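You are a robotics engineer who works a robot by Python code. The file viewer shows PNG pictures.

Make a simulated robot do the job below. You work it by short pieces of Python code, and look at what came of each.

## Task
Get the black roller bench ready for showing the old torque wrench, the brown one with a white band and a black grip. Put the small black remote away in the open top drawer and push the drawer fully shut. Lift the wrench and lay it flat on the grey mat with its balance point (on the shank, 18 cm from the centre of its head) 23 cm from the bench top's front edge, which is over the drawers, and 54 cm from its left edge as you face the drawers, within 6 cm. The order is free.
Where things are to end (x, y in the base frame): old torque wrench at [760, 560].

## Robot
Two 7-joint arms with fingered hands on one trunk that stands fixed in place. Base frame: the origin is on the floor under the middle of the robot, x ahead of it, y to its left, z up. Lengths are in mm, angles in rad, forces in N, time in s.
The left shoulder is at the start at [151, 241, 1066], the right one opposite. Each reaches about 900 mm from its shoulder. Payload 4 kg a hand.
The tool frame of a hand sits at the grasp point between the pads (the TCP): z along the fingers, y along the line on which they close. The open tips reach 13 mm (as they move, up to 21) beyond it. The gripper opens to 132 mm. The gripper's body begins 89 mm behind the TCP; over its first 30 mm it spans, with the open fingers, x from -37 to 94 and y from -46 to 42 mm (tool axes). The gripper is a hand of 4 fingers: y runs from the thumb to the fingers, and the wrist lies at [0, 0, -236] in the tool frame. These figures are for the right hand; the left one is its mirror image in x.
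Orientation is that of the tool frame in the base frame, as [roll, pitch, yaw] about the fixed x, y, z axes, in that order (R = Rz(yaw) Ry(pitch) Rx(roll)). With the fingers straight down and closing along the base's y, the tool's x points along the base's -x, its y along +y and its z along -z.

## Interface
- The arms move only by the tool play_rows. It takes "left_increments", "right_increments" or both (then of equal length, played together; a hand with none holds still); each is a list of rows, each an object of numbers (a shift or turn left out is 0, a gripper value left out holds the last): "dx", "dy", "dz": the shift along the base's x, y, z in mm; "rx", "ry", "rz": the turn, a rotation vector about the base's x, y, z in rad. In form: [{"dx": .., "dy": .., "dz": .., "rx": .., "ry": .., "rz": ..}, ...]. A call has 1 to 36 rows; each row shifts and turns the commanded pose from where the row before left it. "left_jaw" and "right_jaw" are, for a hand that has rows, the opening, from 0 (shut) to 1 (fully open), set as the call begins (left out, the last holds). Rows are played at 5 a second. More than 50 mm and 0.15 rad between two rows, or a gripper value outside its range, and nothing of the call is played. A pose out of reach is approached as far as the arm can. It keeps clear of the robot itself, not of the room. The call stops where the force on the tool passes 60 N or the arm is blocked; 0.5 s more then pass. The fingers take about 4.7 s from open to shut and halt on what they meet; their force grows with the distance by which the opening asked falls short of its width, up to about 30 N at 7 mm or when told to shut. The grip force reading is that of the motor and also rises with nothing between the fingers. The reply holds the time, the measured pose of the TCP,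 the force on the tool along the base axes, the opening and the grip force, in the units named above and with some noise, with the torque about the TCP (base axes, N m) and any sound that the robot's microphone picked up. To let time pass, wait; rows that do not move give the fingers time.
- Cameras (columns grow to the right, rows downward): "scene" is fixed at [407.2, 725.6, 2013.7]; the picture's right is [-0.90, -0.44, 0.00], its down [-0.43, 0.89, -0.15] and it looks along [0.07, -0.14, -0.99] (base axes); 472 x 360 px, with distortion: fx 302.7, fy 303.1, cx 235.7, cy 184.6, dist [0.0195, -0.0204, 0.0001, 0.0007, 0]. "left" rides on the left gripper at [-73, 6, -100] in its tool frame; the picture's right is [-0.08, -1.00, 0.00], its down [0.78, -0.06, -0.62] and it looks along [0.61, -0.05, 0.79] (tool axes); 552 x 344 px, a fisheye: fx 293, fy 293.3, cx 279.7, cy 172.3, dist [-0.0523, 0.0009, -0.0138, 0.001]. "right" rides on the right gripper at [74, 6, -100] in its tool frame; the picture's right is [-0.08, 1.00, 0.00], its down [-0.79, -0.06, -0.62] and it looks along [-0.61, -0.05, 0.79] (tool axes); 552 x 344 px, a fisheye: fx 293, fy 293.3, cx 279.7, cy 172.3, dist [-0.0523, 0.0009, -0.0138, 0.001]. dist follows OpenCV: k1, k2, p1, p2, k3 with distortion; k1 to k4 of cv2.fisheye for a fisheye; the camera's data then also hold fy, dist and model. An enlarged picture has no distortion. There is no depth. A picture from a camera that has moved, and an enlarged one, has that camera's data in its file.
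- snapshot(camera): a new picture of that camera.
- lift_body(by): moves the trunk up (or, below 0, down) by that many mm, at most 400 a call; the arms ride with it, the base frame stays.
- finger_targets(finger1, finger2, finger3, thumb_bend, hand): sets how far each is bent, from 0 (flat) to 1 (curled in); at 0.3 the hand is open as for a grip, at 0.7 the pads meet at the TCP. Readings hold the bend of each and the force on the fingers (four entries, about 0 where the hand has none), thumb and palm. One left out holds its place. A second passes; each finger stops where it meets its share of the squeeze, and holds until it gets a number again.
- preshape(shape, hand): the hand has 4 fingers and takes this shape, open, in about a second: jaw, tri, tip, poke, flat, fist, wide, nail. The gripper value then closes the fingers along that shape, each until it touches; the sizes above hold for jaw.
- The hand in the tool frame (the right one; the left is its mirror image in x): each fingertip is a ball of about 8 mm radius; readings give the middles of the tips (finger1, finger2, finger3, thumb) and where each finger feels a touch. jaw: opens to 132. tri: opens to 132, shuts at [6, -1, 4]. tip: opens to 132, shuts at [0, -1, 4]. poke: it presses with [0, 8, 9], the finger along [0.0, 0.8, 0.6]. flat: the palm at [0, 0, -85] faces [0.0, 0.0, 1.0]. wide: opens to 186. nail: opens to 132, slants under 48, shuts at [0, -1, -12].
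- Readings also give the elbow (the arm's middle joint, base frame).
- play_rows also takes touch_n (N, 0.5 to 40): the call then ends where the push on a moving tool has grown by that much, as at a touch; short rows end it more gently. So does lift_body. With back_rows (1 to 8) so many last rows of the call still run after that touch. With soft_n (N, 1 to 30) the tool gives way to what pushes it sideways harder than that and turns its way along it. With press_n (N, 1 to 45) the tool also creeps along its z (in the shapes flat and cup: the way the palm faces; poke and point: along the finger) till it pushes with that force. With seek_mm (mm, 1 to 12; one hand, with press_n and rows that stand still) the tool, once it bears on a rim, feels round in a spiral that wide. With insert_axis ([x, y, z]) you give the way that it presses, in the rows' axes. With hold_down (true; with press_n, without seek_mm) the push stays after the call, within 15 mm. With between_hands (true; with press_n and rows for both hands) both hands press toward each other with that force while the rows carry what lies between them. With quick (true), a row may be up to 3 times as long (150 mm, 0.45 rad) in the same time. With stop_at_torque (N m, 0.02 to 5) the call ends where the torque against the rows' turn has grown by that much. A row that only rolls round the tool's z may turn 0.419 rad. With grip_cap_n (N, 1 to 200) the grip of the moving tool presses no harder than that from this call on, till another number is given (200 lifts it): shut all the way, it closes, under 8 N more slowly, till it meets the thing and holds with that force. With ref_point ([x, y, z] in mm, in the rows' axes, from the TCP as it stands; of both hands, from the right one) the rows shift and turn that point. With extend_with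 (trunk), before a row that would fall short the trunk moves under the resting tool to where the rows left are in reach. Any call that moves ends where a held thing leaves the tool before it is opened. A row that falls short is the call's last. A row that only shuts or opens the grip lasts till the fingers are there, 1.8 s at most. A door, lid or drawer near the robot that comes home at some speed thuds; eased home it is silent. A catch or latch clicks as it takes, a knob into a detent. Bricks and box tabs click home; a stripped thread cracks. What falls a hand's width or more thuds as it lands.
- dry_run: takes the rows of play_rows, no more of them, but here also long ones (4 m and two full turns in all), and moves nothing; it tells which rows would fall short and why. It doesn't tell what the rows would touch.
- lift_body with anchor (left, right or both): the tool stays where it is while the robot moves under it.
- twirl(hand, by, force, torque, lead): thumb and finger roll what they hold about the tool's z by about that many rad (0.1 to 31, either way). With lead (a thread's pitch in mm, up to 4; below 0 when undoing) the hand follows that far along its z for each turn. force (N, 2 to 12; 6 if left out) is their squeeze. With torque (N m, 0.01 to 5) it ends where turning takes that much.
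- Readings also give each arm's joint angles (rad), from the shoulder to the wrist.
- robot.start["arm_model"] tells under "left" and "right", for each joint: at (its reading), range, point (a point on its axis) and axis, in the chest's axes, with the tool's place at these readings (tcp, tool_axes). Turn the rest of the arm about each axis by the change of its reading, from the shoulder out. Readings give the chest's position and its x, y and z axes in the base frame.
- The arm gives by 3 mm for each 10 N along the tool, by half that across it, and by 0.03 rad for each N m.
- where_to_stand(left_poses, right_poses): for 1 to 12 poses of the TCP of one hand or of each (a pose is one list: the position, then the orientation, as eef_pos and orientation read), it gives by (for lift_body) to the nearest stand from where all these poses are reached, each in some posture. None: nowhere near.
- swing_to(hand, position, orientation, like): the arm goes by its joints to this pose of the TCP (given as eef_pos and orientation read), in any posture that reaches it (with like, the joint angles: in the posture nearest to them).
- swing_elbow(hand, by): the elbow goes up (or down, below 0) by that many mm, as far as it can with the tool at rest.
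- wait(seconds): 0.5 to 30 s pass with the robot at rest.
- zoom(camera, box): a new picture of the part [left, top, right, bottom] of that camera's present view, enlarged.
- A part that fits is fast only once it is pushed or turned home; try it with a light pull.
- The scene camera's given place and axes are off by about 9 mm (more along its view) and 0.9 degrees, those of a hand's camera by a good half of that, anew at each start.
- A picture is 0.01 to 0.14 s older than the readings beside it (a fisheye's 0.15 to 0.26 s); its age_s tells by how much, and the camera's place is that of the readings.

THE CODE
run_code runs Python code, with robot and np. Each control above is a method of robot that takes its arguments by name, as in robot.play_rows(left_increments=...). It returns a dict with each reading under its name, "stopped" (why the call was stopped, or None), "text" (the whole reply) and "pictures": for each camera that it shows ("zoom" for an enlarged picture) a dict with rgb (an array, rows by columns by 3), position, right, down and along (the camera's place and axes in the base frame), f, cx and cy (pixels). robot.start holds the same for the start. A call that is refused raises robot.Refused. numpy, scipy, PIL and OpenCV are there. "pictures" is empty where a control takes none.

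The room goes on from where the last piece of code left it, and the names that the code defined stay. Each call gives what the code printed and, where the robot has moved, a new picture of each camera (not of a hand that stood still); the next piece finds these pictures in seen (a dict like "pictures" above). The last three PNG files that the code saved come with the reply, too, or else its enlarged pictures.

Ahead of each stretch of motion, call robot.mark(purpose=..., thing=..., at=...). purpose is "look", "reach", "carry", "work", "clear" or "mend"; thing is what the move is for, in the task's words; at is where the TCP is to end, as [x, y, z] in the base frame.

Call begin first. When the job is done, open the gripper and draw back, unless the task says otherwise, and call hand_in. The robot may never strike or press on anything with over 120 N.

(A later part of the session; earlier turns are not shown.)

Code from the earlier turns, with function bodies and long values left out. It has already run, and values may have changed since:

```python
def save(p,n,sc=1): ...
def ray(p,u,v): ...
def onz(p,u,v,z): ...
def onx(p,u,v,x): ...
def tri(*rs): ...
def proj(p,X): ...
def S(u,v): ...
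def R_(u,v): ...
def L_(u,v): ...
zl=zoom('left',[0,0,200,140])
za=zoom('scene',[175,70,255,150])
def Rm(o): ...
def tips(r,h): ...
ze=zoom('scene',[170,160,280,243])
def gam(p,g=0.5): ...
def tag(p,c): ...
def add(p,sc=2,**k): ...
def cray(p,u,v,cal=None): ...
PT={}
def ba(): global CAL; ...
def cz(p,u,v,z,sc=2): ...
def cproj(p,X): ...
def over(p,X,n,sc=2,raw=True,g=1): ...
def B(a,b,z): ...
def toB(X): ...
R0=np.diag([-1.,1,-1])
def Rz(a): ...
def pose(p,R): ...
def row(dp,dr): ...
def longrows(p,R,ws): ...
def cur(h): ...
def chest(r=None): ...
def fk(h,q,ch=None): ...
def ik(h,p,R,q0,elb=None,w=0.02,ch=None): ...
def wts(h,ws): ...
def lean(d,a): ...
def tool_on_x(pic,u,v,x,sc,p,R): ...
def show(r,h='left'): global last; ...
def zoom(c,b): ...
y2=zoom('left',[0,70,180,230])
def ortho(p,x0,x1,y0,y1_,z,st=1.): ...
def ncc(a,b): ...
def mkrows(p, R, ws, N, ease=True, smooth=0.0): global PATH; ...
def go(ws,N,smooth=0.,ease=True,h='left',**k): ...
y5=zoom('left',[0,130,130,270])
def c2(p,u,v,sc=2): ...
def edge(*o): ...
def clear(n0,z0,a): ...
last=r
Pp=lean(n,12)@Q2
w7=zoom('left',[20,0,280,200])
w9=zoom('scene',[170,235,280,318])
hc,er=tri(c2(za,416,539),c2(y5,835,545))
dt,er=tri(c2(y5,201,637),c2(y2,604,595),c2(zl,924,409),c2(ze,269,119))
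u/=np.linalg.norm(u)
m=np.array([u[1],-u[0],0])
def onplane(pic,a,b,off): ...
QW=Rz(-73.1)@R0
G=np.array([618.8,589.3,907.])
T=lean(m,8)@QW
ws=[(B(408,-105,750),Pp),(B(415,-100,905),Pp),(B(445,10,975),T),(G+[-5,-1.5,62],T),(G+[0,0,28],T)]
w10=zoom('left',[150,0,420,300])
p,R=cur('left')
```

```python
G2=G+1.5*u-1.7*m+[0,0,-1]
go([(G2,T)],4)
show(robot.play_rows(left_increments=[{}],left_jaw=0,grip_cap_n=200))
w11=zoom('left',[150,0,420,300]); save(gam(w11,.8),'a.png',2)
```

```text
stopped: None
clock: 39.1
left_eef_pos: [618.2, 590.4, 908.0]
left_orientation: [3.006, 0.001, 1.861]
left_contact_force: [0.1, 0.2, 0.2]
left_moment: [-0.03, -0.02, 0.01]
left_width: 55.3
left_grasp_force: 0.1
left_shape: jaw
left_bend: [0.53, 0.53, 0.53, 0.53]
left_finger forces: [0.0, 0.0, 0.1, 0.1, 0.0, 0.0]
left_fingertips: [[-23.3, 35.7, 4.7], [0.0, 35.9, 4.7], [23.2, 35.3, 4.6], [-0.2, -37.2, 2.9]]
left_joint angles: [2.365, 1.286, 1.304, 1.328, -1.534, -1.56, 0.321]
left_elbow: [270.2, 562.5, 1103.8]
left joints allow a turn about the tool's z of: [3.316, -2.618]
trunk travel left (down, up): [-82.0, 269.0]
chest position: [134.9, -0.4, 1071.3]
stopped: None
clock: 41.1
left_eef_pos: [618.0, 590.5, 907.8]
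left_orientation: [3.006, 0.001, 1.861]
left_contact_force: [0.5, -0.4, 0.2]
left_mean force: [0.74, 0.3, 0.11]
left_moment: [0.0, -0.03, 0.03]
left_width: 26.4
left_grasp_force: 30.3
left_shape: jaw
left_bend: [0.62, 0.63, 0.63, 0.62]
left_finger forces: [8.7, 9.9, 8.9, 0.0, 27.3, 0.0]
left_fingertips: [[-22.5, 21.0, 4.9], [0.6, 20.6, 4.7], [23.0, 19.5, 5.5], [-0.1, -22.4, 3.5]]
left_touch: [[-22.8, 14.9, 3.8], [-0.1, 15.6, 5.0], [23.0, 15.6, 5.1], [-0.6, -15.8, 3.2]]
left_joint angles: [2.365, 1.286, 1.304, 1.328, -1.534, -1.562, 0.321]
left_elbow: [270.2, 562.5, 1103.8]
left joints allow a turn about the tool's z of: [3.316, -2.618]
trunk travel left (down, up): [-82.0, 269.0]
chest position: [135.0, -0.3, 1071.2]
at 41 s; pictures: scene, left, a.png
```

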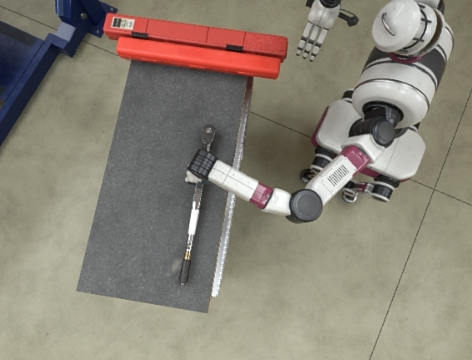

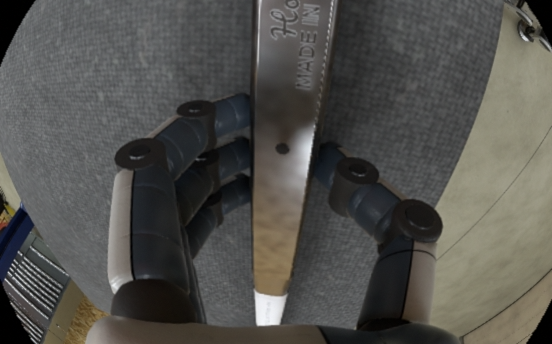

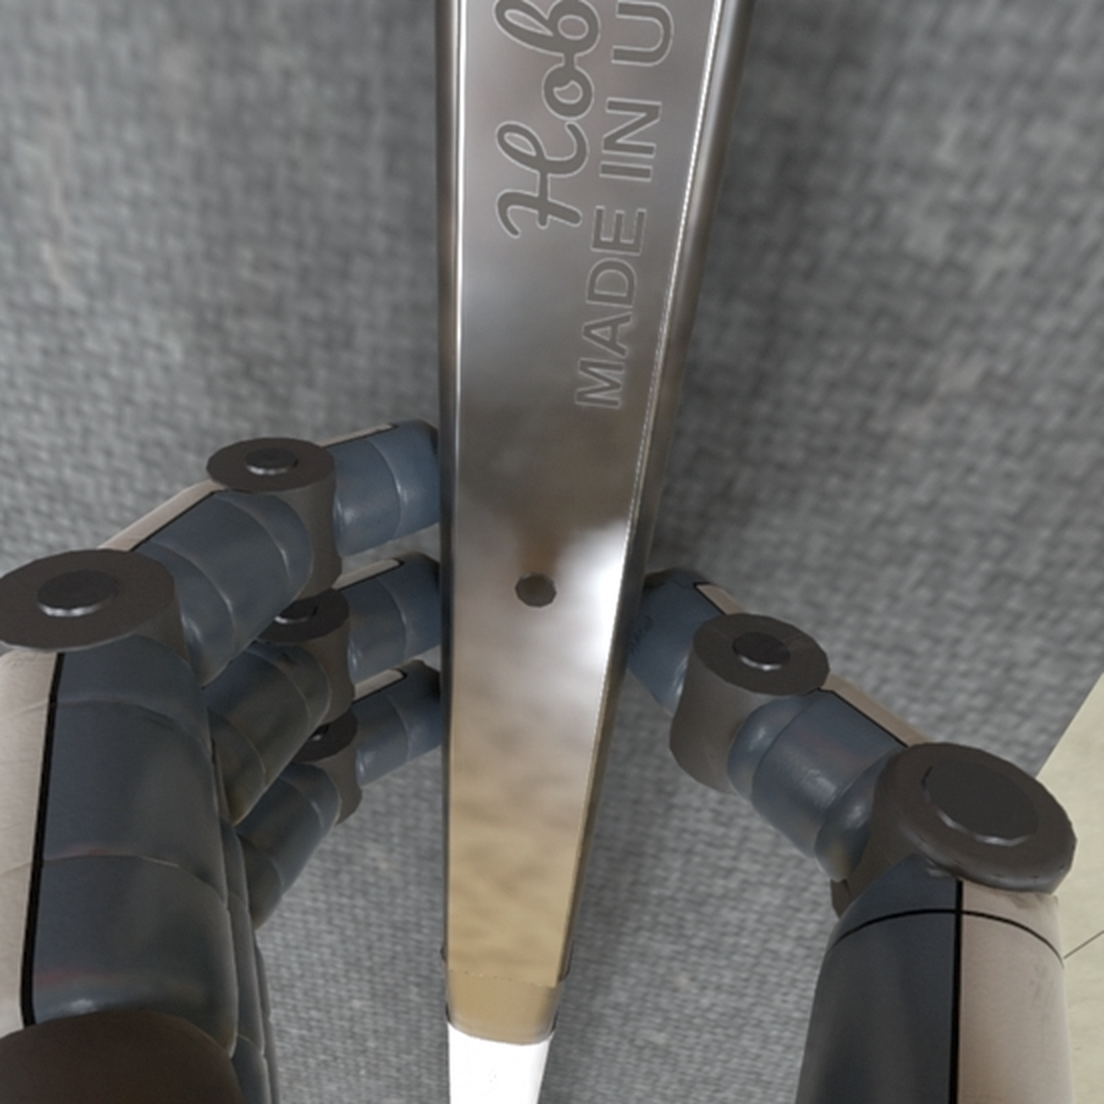

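```python
GP,GR=cur('left')
robot.mark(purpose='carry',thing='old torque wrench',at=[759,560,908])
go([(GP+[0,0,30],GR),(GP+[12,-3,70],GR)],8,smooth=10)
w12=zoom('left',[150,0,420,300]); save(gam(w12,.8),'a.png',2)
```

```text
stopped: None
clock: 43.6
left_eef_pos: [628.7, 587.6, 976.7]
left_orientation: [3.001, 0.002, 1.864]
left_contact_force: [0.0, -0.2, -14.5]
left_moment: [-0.06, -0.02, 0.03]
left_width: 26.0
left_grasp_force: 30.0
left_shape: jaw
left_bend: [0.63, 0.63, 0.63, 0.62]
left_finger forces: [9.2, 9.4, 7.2, 0.0, 26.8, 0.0]
left_fingertips: [[-22.4, 19.4, 5.1], [0.6, 20.6, 4.7], [23.0, 19.5, 5.5], [-0.1, -22.4, 3.5]]
left_touch: [[-22.7, 14.7, 3.6], [0.5, 15.0, 5.0], [22.7, 13.6, 6.3], [-0.7, -16.4, 3.9]]
left_joint angles: [2.436, 1.203, 1.386, 1.218, -1.543, -1.716, 0.295]
left_elbow: [290.4, 551.2, 1125.5]
left joints allow a turn about the tool's z of: [3.142, -2.618]
trunk travel left (down, up): [-82.0, 269.0]
chest position: [135.4, 0.8, 1070.5]
at 44 s; pictures: scene, left, a.png
```

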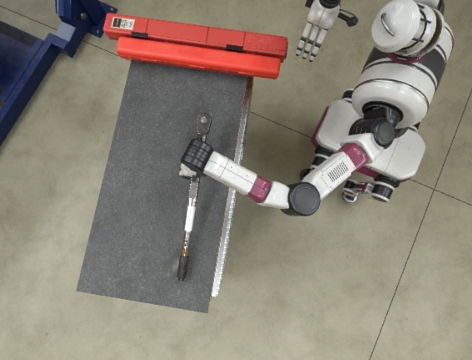

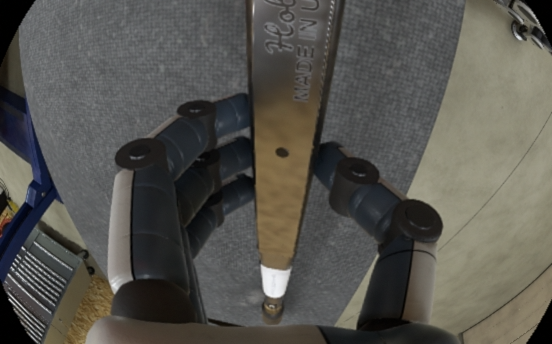

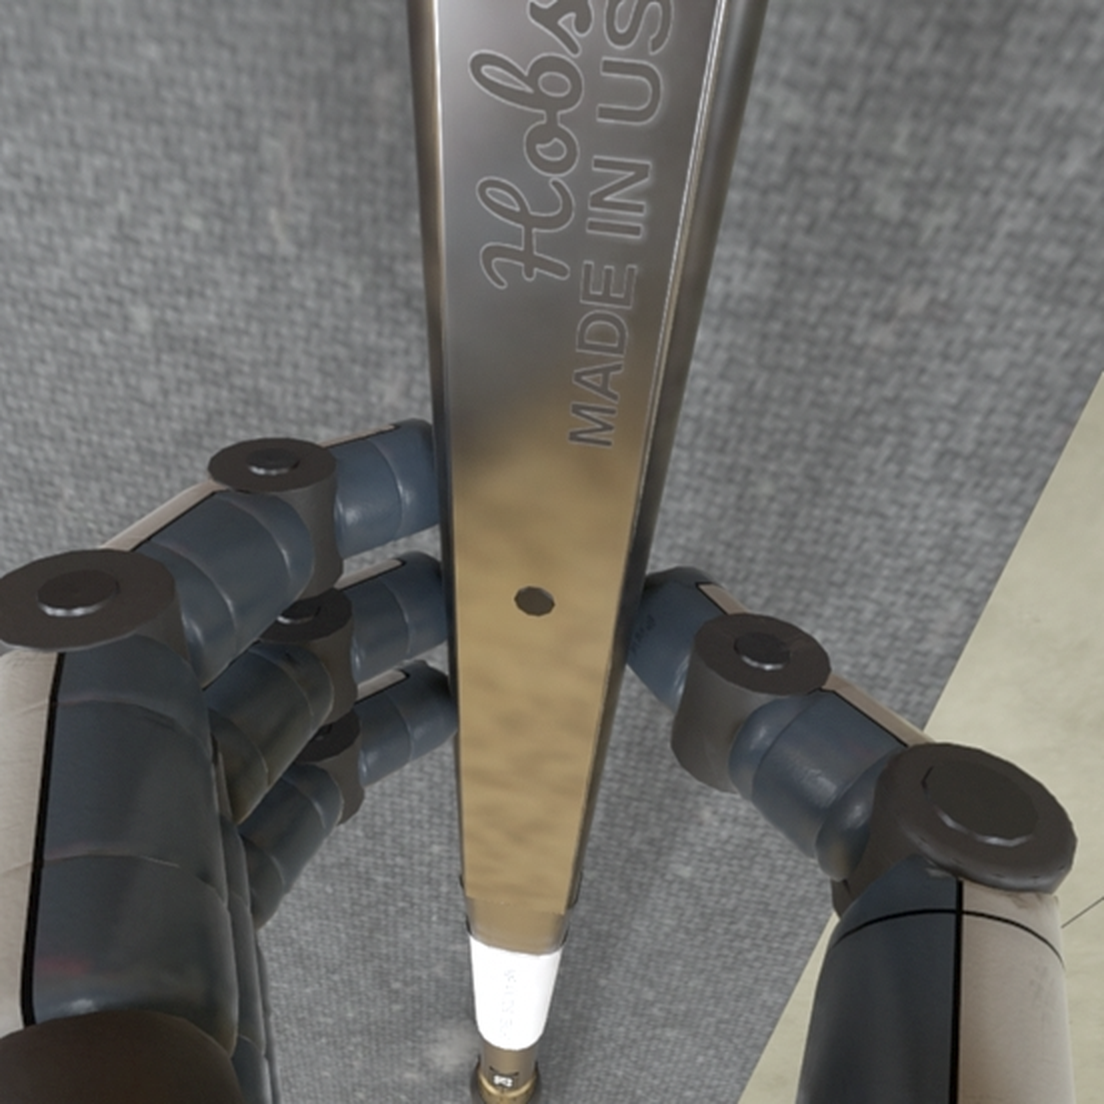

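```python
p,R=cur('left')
w13=zoom('left',[235,250,315,330]); w14=zoom('scene',[140,220,240,296]); w15=zoom('right',[430,0,552,200])
save(gam(w13,.8),'a.png',1.6);save(gam(w14,.8),'b.png',2);save(gam(w15,.8),'c.png',2)
def onsph(r,c,rad):
    o,d=r; b=(c-o)@d; t=b+np.sqrt(rad**2-((c-o)@(c-o)-b*b)); return o+d*t
rad=np.linalg.norm(PT['n28']-GP)
X=onsph(c2(w12,503,1080),p,rad); print(X,rad,np.degrees(np.arcsin((X-p)[2]/rad)))
for pic,a,b,c in [(w11,497,1044,GP),(w12,513,950,p)]:
    X=onsph(c2(pic,a,b),c,120); print(X-c,np.degrees(np.arcsin((X-c)[2]/120)))
```

```text
[555.258 822.594 934.805] 249.74189573175752 -9.6573201436109
[-36.08  114.145   8.308] 3.9700488908389073
[-36.39  113.358 -15.027] -7.1937687691990835
at 44 s; pictures: a.png, b.png, c.png
```

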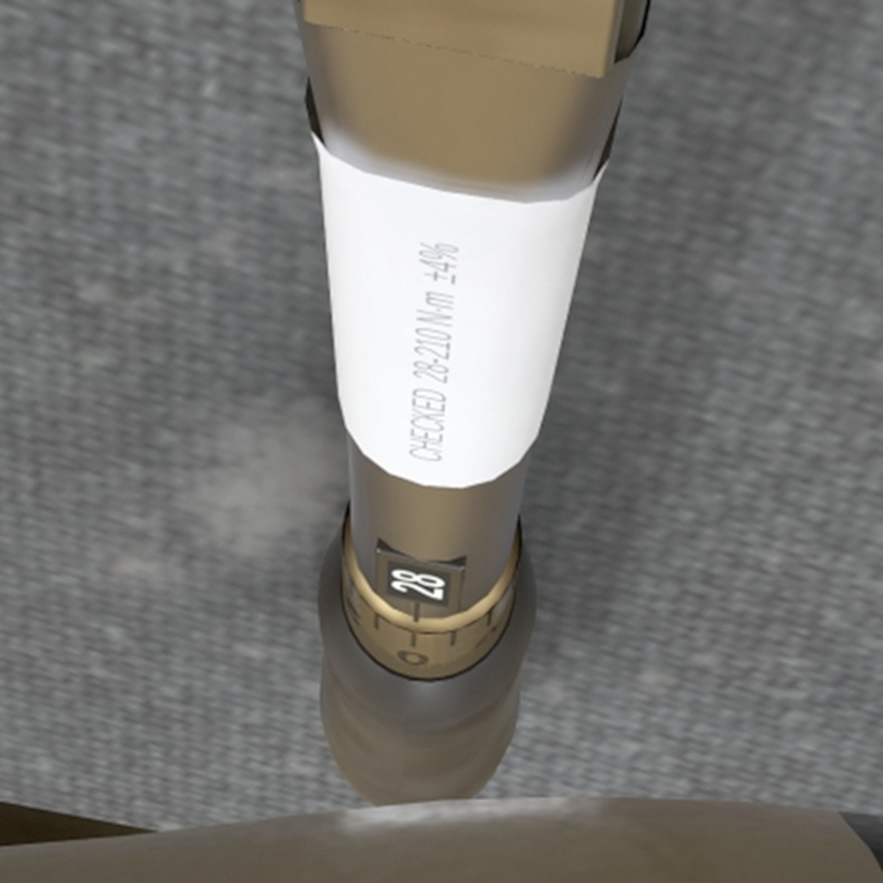

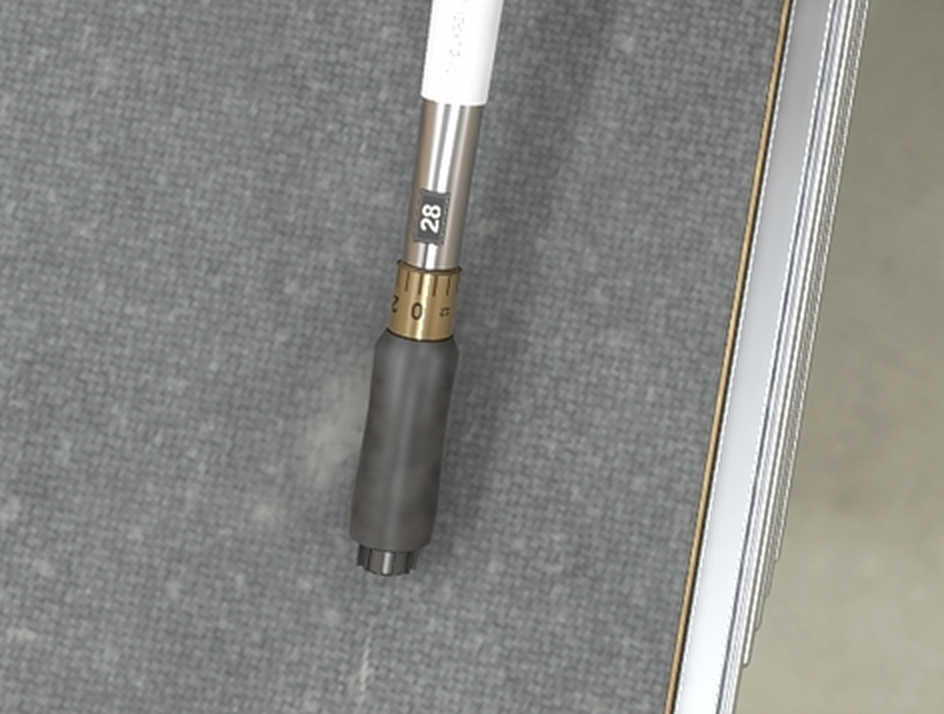

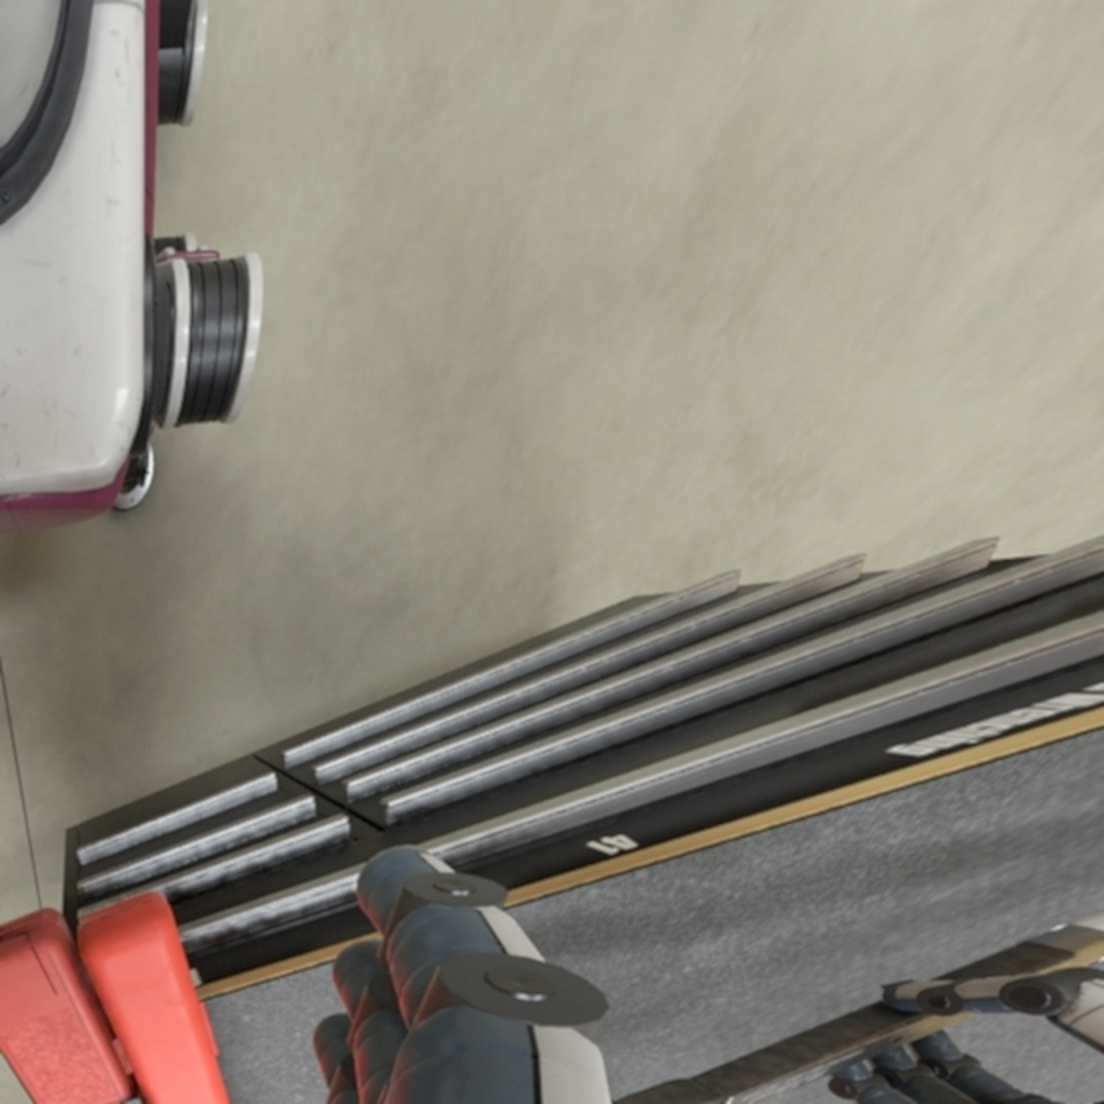

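```python
for nm,a,b in [('n28',(431,217),(418*1.25,584*1.25)),('n0',(417,311),(412*1.25,658*1.25))]:
    X,er=tri(c2(w14,*a),c2(w13,*b)); print(nm,X,er,'rise',X[2]-PT[nm][2],'dist',np.linalg.norm(X-p),np.linalg.norm(PT[nm]-GP),'across',(X-p)@m,(PT[nm]-GP)@m)
Ms=[];Fs=[]
for i in range(12):
    r=robot.snapshot(camera='left')
    if 'left_moment' in r: Ms.append(r['left_moment']);Fs.append(r['left_contact_force'])
print(r['text']); print(np.array(Ms),np.mean(Ms,0),np.mean(Fs,0))
w16=zoom('left',[235,250,315,330]); w17=zoom('scene',[165,95,245,175]); save(gam(w16,.8),'a.png',1.6); save(gam(w17,.8),'b.png',2)
```

```text
n28 [556.2 821.6 936. ] [0.7, 0.7] rise 28.230367540006114 dist 248.3319149847639 249.74189573175752 across -1.3000520349169982 0.4616858756655265
n0 [546.1 854.7 929.3] [0.8, 0.8] rise 21.66159155791604 dist 283.56997372782615 285.07425613823125 across -1.3353232907111001 0.31348786540221835
taken
numpy/_core/fromnumeric.py:3860: RuntimeWarning: Mean of empty slice.
  return _methods._mean(a, axis=axis, dtype=dtype,
numpy/_core/_methods.py:144: RuntimeWarning: invalid value encountered in scalar divide
  ret = ret.dtype.type(ret / rcount)
[] nan nan
at 44 s; pictures: a.png, b.png
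```

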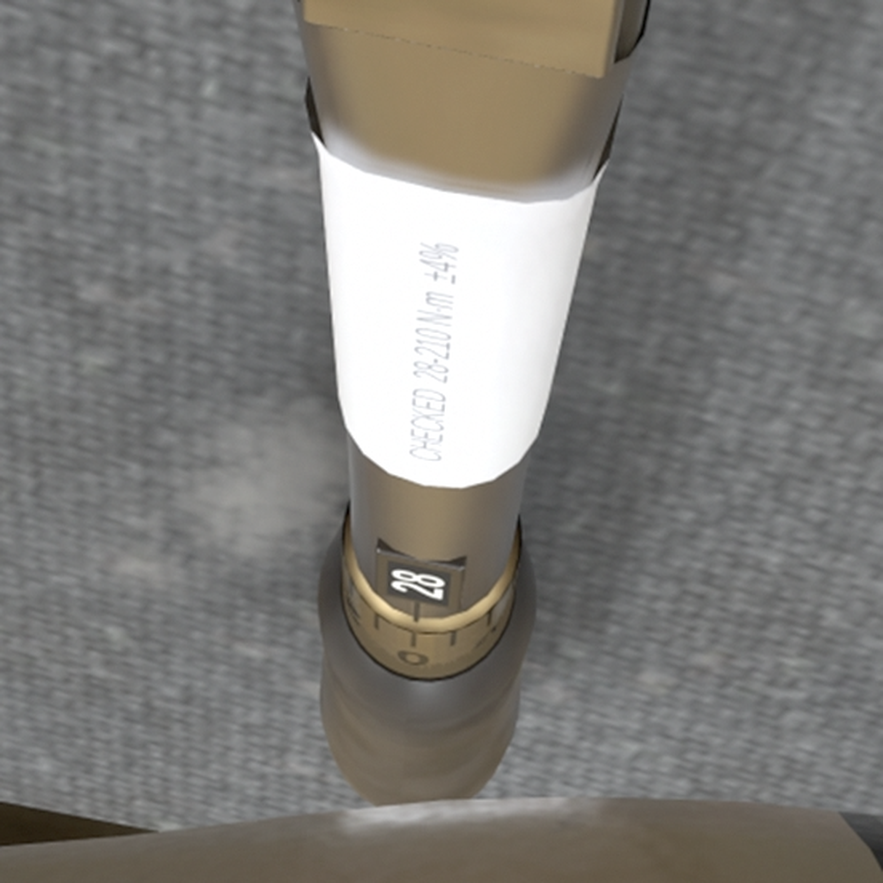

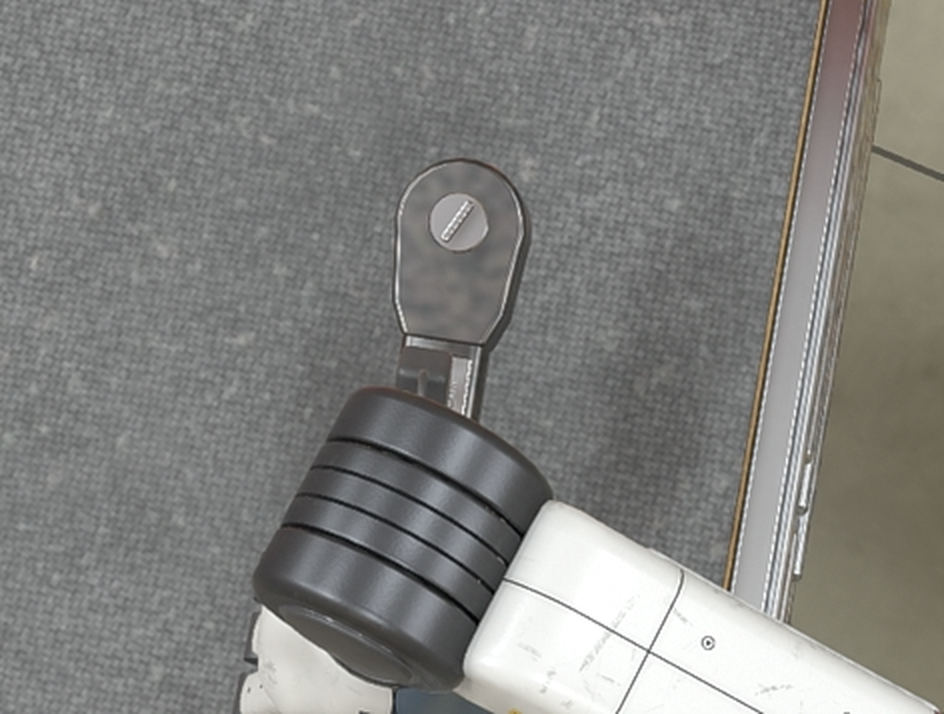

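```python
p,R=cur('left')
robot.mark(purpose='mend',thing='old torque wrench',at=[627,593,908])
go([(np.array([p[0],p[1],920.])+5*u,R)],7)
w18=zoom('left',[150,0,420,300]); save(gam(w18,.8),'a.png',2)
```

```text
stopped: None
clock: 46.1
left_eef_pos: [628.7, 593.5, 921.4]
left_orientation: [3.001, -0.004, 1.861]
left_contact_force: [0.8, -0.6, -13.9]
left_moment: [0.17, 0.03, -0.06]
left_width: 25.6
left_grasp_force: 29.6
left_shape: jaw
left_bend: [0.63, 0.63, 0.63, 0.62]
left_finger forces: [8.3, 9.2, 9.8, 0.0, 27.6, 0.0]
left_fingertips: [[-22.4, 19.4, 5.1], [0.6, 20.6, 4.7], [23.5, 18.8, 5.7], [-0.1, -22.4, 3.5]]
left_touch: [[-22.7, 14.5, 4.2], [-0.2, 14.2, 5.2], [22.8, 14.2, 3.5], [-0.4, -15.5, 4.2]]
left_joint angles: [2.365, 1.25, 1.33, 1.276, -1.541, -1.588, 0.304]
left_elbow: [281.7, 559.1, 1108.3]
left joints allow a turn about the tool's z of: [3.316, -2.618]
trunk travel left (down, up): [-82.0, 269.0]
chest position: [135.4, 0.4, 1070.6]
at 46 s; pictures: scene, left, a.png
```

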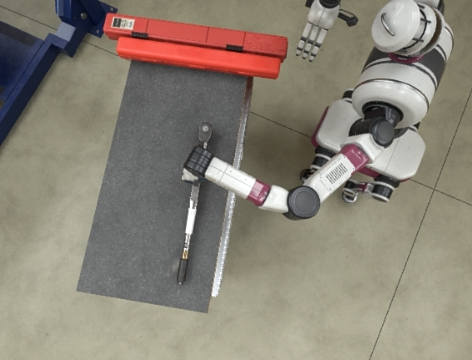

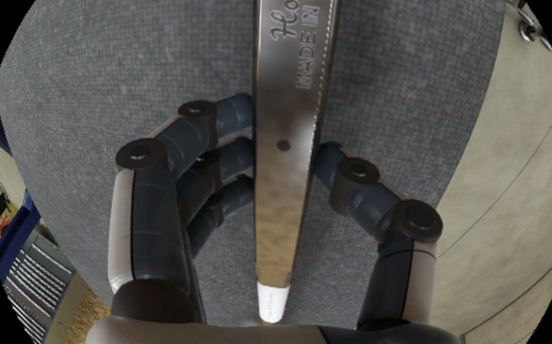

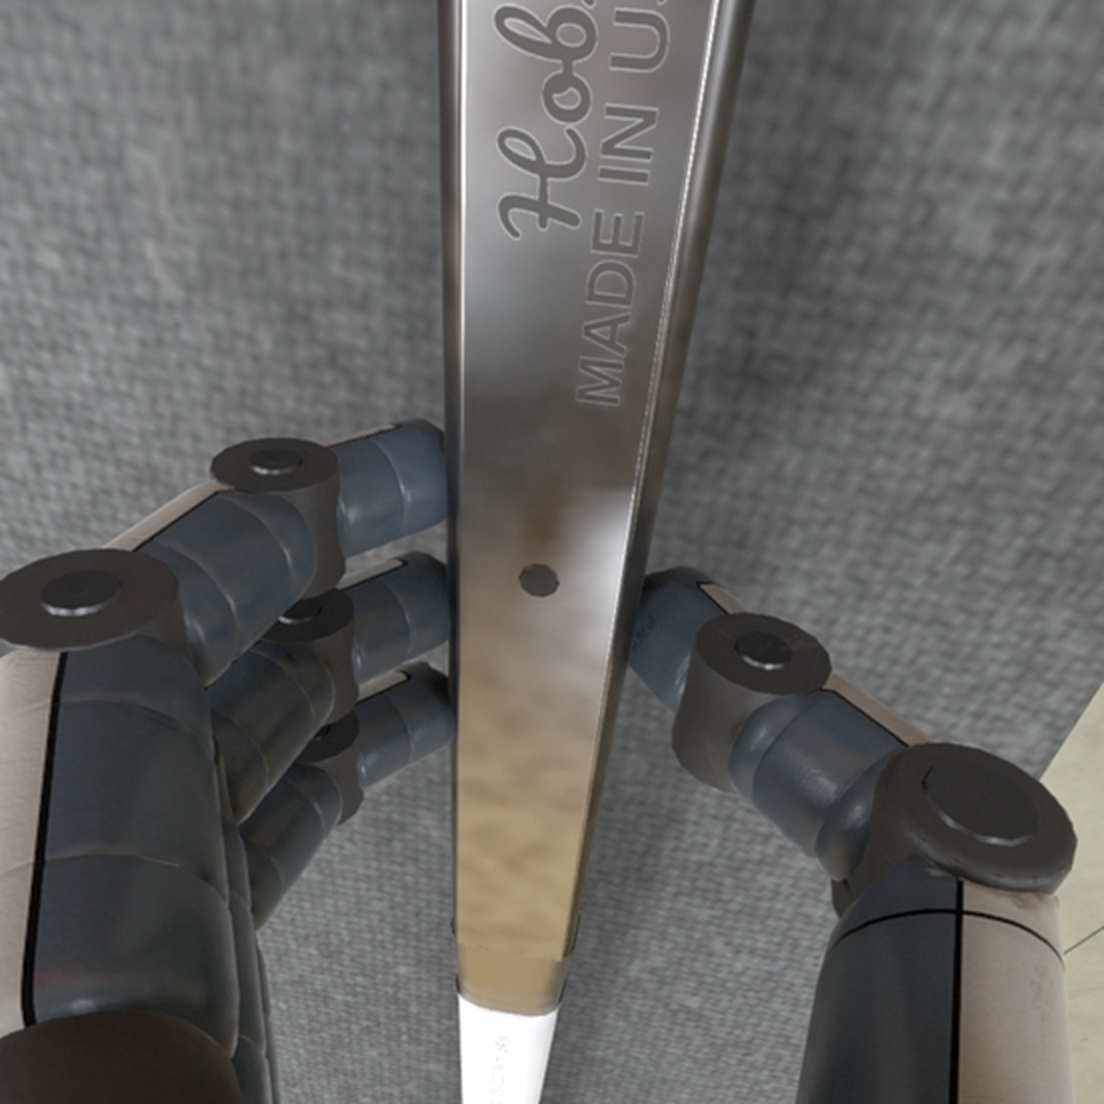

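```python
p,R=cur('left')
show(robot.play_rows(left_increments=[row([0,0,-3.5],[0,0,0])]*6,touch_n=11))
```

```text
stopped: stopped in row 6 (left hand): the force on the tool changed by as much as was asked; the commanded pose now lies on the row's line, as far along as the tool got
clock: 47.8
left_eef_pos: [628.2, 592.7, 911.6]
left_orientation: [2.998, -0.005, 1.861]
left_contact_force: [0.5, -0.1, -8.3]
left_moment: [0.09, 0.05, 0.01]
left_width: 25.8
left_grasp_force: 29.8
left_shape: jaw
left_bend: [0.63, 0.63, 0.63, 0.62]
left_finger forces: [8.9, 10.0, 9.2, 0.0, 27.4, 0.0]
left_fingertips: [[-22.4, 19.4, 5.1], [0.6, 20.6, 4.7], [23.5, 18.8, 5.7], [-0.1, -22.4, 3.5]]
left_touch: [[-23.0, 14.6, 5.5], [0.1, 13.7, 4.7], [23.0, 14.6, 3.5], [0.0, -15.4, 3.5]]
left_joint angles: [2.356, 1.253, 1.316, 1.285, -1.539, -1.564, 0.309]
left_elbow: [281.2, 557.6, 1104.4]
left joints allow a turn about the tool's z of: [3.316, -2.618]
trunk travel left (down, up): [-83.0, 269.0]
chest position: [135.6, -0.0, 1070.8]
stopped in row 6 (left hand): the force on the tool changed by as much as was asked; the commanded pose now lies on the row's line, as far along as the tool got
at 48 s; pictures: scene, left
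```

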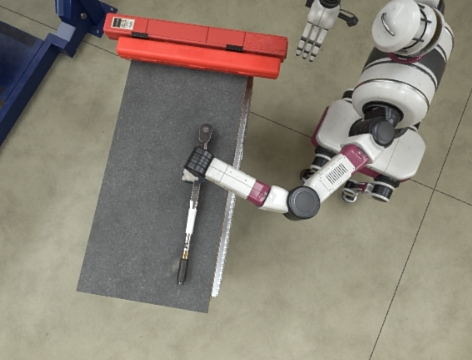

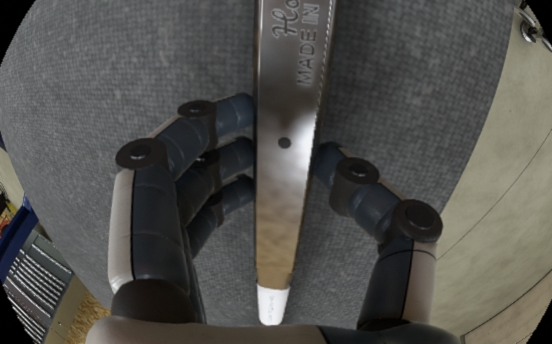

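```python
p,R=cur('left'); G3=np.array([p[0],p[1],906.])+11.5*u
robot.mark(purpose='mend',thing='old torque wrench',at=[float(x) for x in G3.round()])
r=robot.play_rows(left_increments=[row([0,0,-2],[0,0,0]),{},{}],left_jaw=0.32); last=r
print(r['left_eef_pos'],r['left_width'],r['left_finger forces'],r['left_contact_force'],r['stopped'],[l for l in r['text'].split('\n') if 'heard' in l])
if max(r['left_finger forces'])<1: go([(G3,T)],3)
w19=zoom('left',[150,0,420,300]); save(gam(w19,.8),'a.png',2)
```

```text
[627.9, 595.2, 909.3] 43.4 [0.0, 0.0, 0.0, 0.1, 0.1, 0.0] [0.3, -0.6, 0.1] None []
stopped: None
clock: 50.6
left_eef_pos: [623.7, 602.3, 904.9]
left_orientation: [3.006, -0.002, 1.872]
left_contact_force: [-0.8, 0.3, -0.6]
left_moment: [0.01, -0.03, -0.03]
left_width: 43.4
left_grasp_force: 0.0
left_shape: jaw
left_bend: [0.57, 0.57, 0.57, 0.57]
left_finger forces: [0.1, 0.0, 0.1, 0.0, 0.0, 0.1]
left_fingertips: [[-23.5, 29.2, 5.2], [0.2, 28.2, 4.7], [22.5, 29.0, 5.0], [-0.1, -30.8, 3.2]]
left_joint angles: [2.347, 1.262, 1.304, 1.264, -1.532, -1.553, 0.29]
left_elbow: [279.8, 559.6, 1104.1]
left joints allow a turn about the tool's z of: [3.142, -2.618]
trunk travel left (down, up): [-83.0, 269.0]
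chest position: [134.5, -0.6, 1071.2]
at 51 s; pictures: scene, left, a.png
```

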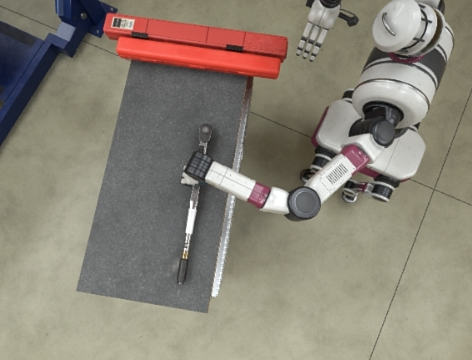

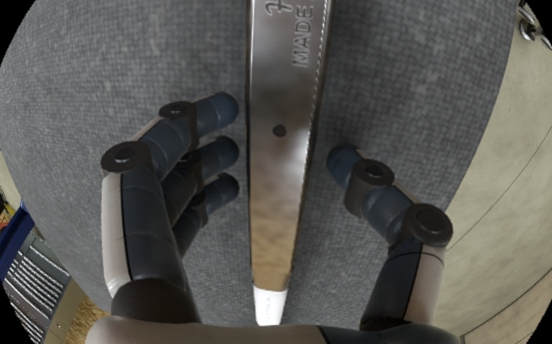

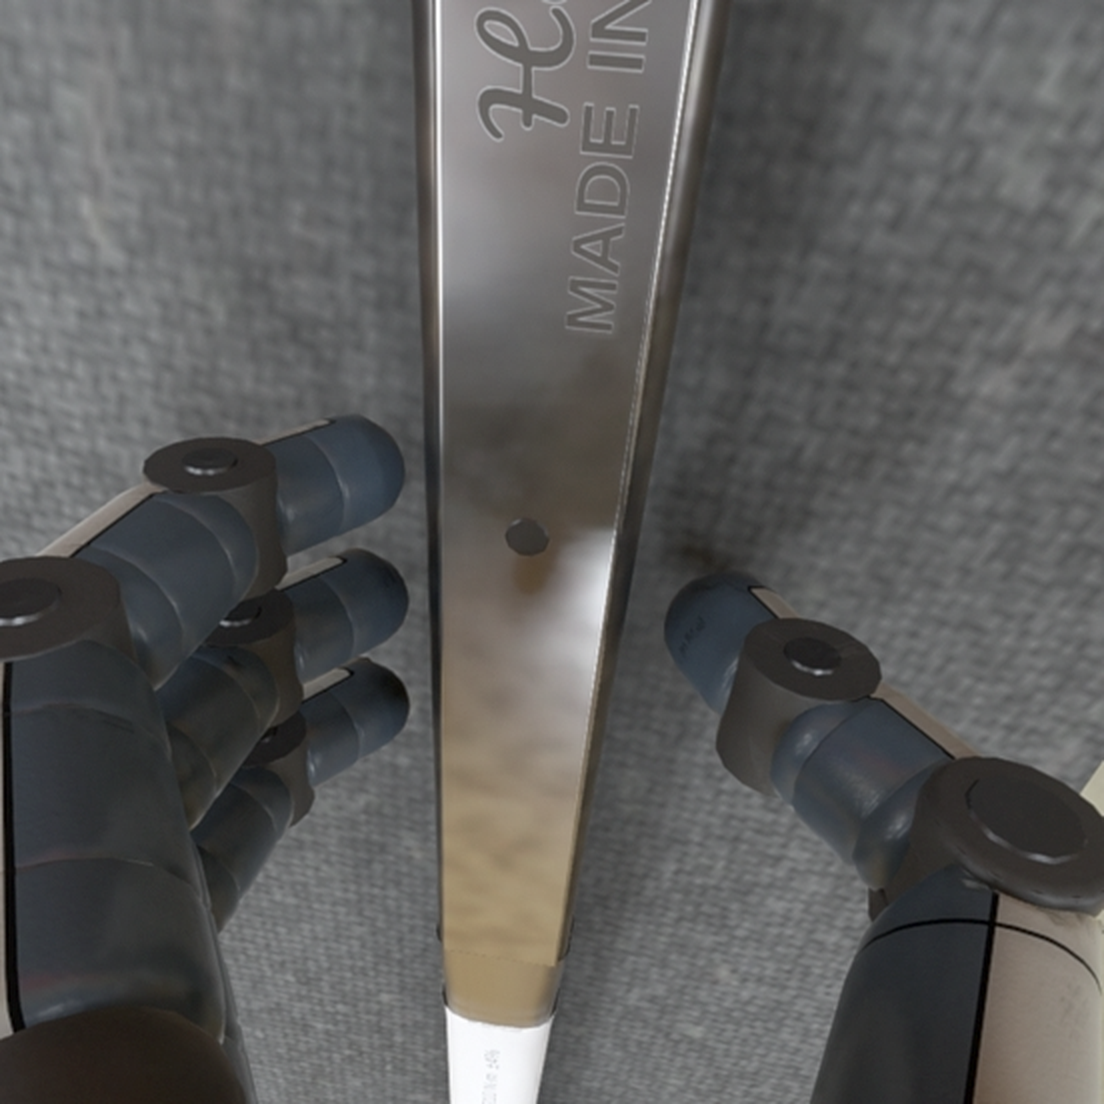

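```python
p,R=cur('left')
for pic,a,b,c in [(w11,535,590,GP),(w19,526,537,p)]:
    X=cz(pic,a,b,916); print((X-c)@u,(X-c)@m)
```

```text
-10.001529464494176 -0.6107055927465275
-22.342388615066078 0.35949016635878916
at 51 s; pictures: none, as the robot has not moved
```

```python
show(robot.play_rows(left_increments=[{}],left_jaw=0))
GP,GR=cur('left'); w20=zoom('left',[150,0,420,300]); save(gam(w20,.8),'a.png',2)
if last['left_grasp_force']>25 and 23<last['left_width']<31:
    robot.mark(purpose='carry',thing='old torque wrench',at=[758,560,906])
    go([(GP+[0,0,30],GR),(GP+[6,-2,60],GR)],9,smooth=10)
    w21=zoom('left',[150,0,420,300]); save(gam(w21,.8),'b.png',2)
```

```text
stopped: None
clock: 52.2
left_eef_pos: [624.0, 602.4, 905.0]
left_orientation: [3.008, -0.003, 1.87]
left_contact_force: [0.2, 0.1, 0.0]
left_mean force: [0.63, 0.17, 0.48]
left_moment: [-0.02, 0.02, -0.01]
left_width: 26.1
left_grasp_force: 29.8
left_shape: jaw
left_bend: [0.61, 0.62, 0.62, 0.63]
left_finger forces: [8.8, 8.8, 9.9, 0.0, 27.3, 0.1]
left_fingertips: [[-22.7, 23.3, 5.8], [-0.9, 22.7, 5.2], [22.8, 22.4, 4.5], [-0.5, -19.8, 2.4]]
left_touch: [[-23.1, 17.1, 4.1], [0.0, 17.2, 3.7], [22.9, 17.0, 4.5], [0.9, -13.6, 2.4]]
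left_joint angles: [2.349, 1.262, 1.304, 1.264, -1.532, -1.555, 0.288]
left_elbow: [277.7, 560.1, 1103.9]
left joints allow a turn about the tool's z of: [3.142, -2.618]
trunk travel left (down, up): [-83.0, 269.0]
chest position: [134.8, -0.5, 1071.0]
stopped: None
clock: 54.8
left_eef_pos: [631.9, 599.2, 965.1]
left_orientation: [3.009, 0.007, 1.87]
left_contact_force: [-0.3, -0.6, -14.7]
left_moment: [-0.18, -0.06, 0.03]
left_width: 26.0
left_grasp_force: 29.9
left_shape: jaw
left_bend: [0.62, 0.62, 0.62, 0.63]
left_finger forces: [9.5, 8.6, 9.4, 0.0, 28.1, 0.0]
left_fingertips: [[-23.4, 22.0, 4.4], [-0.9, 22.7, 5.2], [23.0, 20.7, 5.0], [-0.5, -19.8, 2.4]]
left_touch: [[-22.8, 17.4, 4.0], [0.1, 16.7, 4.8], [22.8, 16.6, 4.8], [0.0, -14.4, 3.9]]
left_joint angles: [2.452, 1.194, 1.316, 1.169, -1.517, -1.674, 0.26]
left_elbow: [294.6, 550.6, 1126.4]
left joints allow a turn about the tool's z of: [3.142, -2.618]
trunk travel left (down, up): [-83.0, 269.0]
chest position: [136.4, 1.2, 1071.1]
at 55 s; pictures: scene, left, a.png, b.png
```

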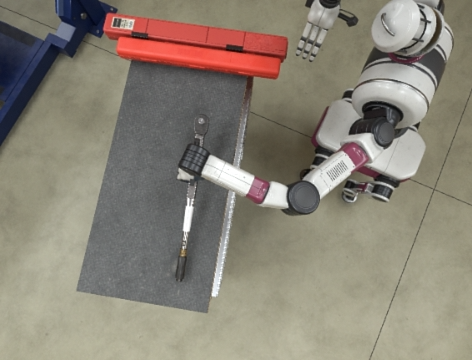

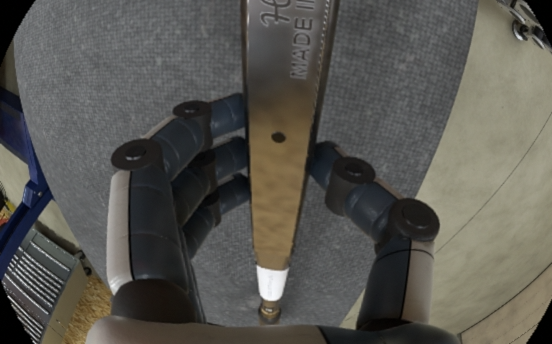

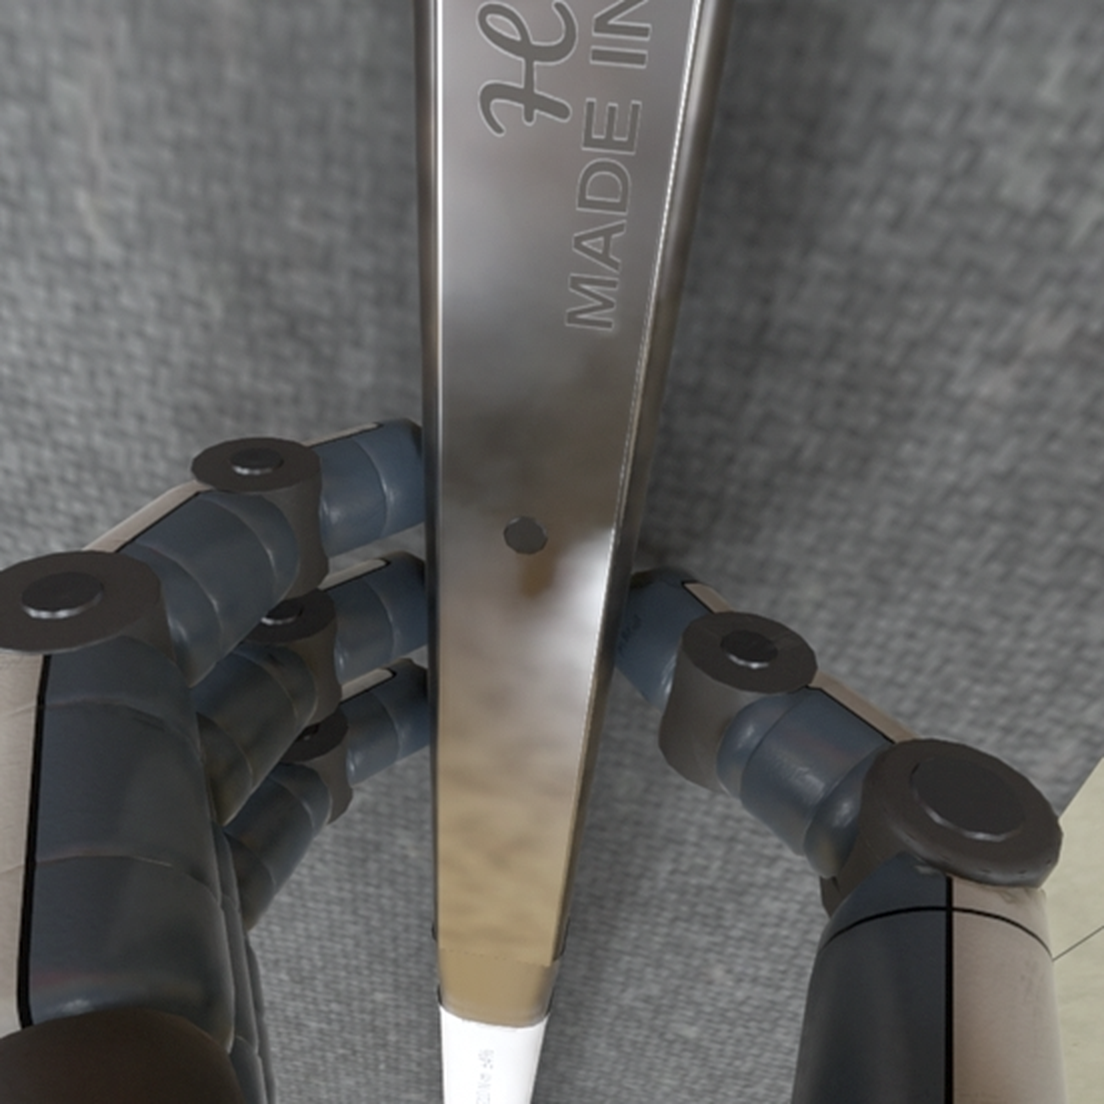

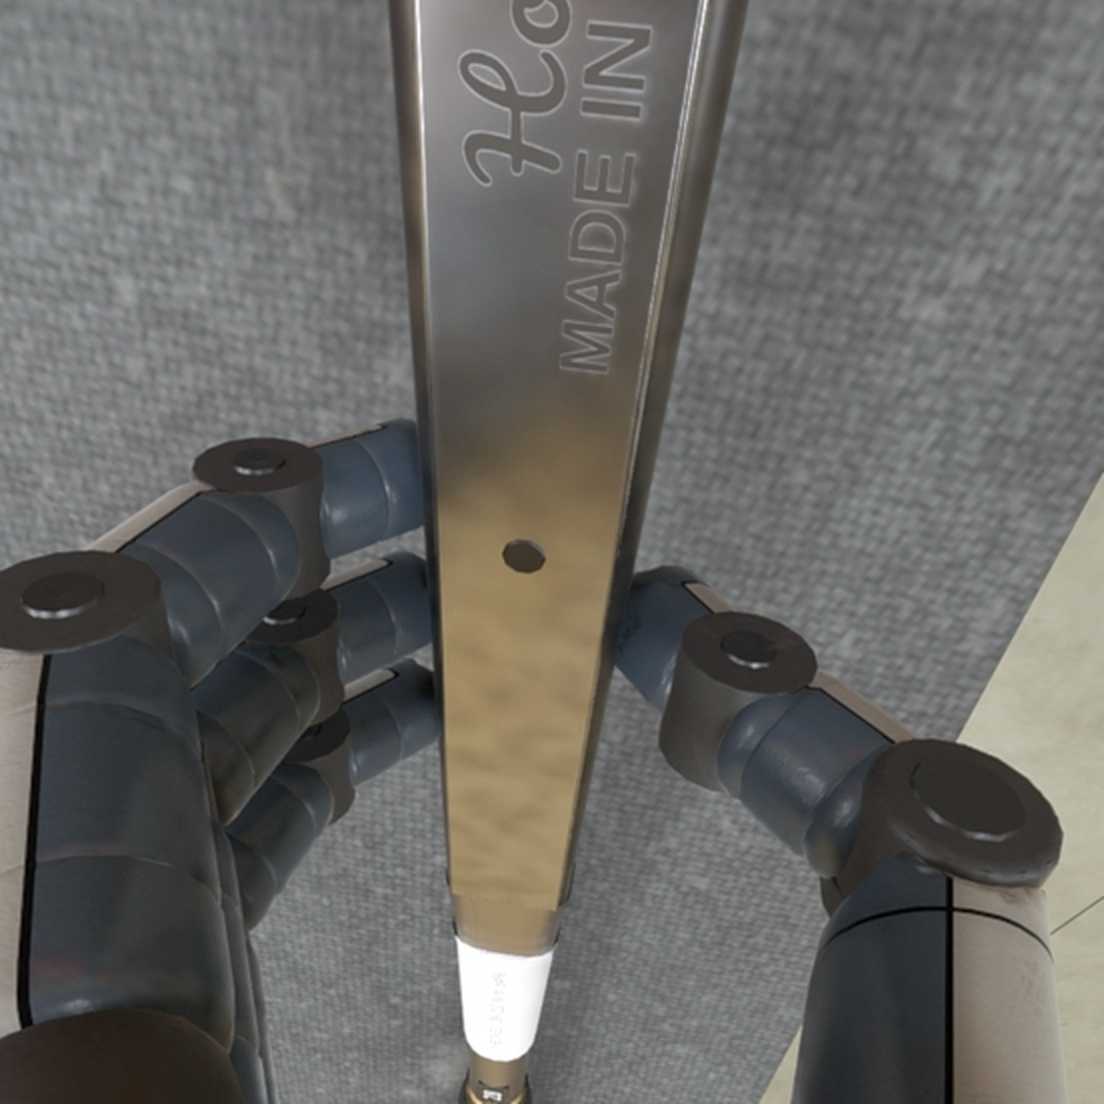

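```python
p,R=cur('left')
w22=zoom('left',[235,250,315,330]); w23=zoom('scene',[140,220,240,296])
save(gam(w22,.8),'a.png',1.6);save(gam(w23,.8),'b.png',2)
for pic,a,b,c in [(w20,495,1025,GP),(w21,504,951,p)]:
    X=onsph(c2(pic,a,b),c,108); print(X-c,np.degrees(np.arcsin((X-c)[2]/108)))
```

```text
[-33.511 102.156  10.252] 5.44702683142946
[-33.266 102.412  -8.32 ] -4.41837253968477
at 55 s; pictures: a.png, b.png
```

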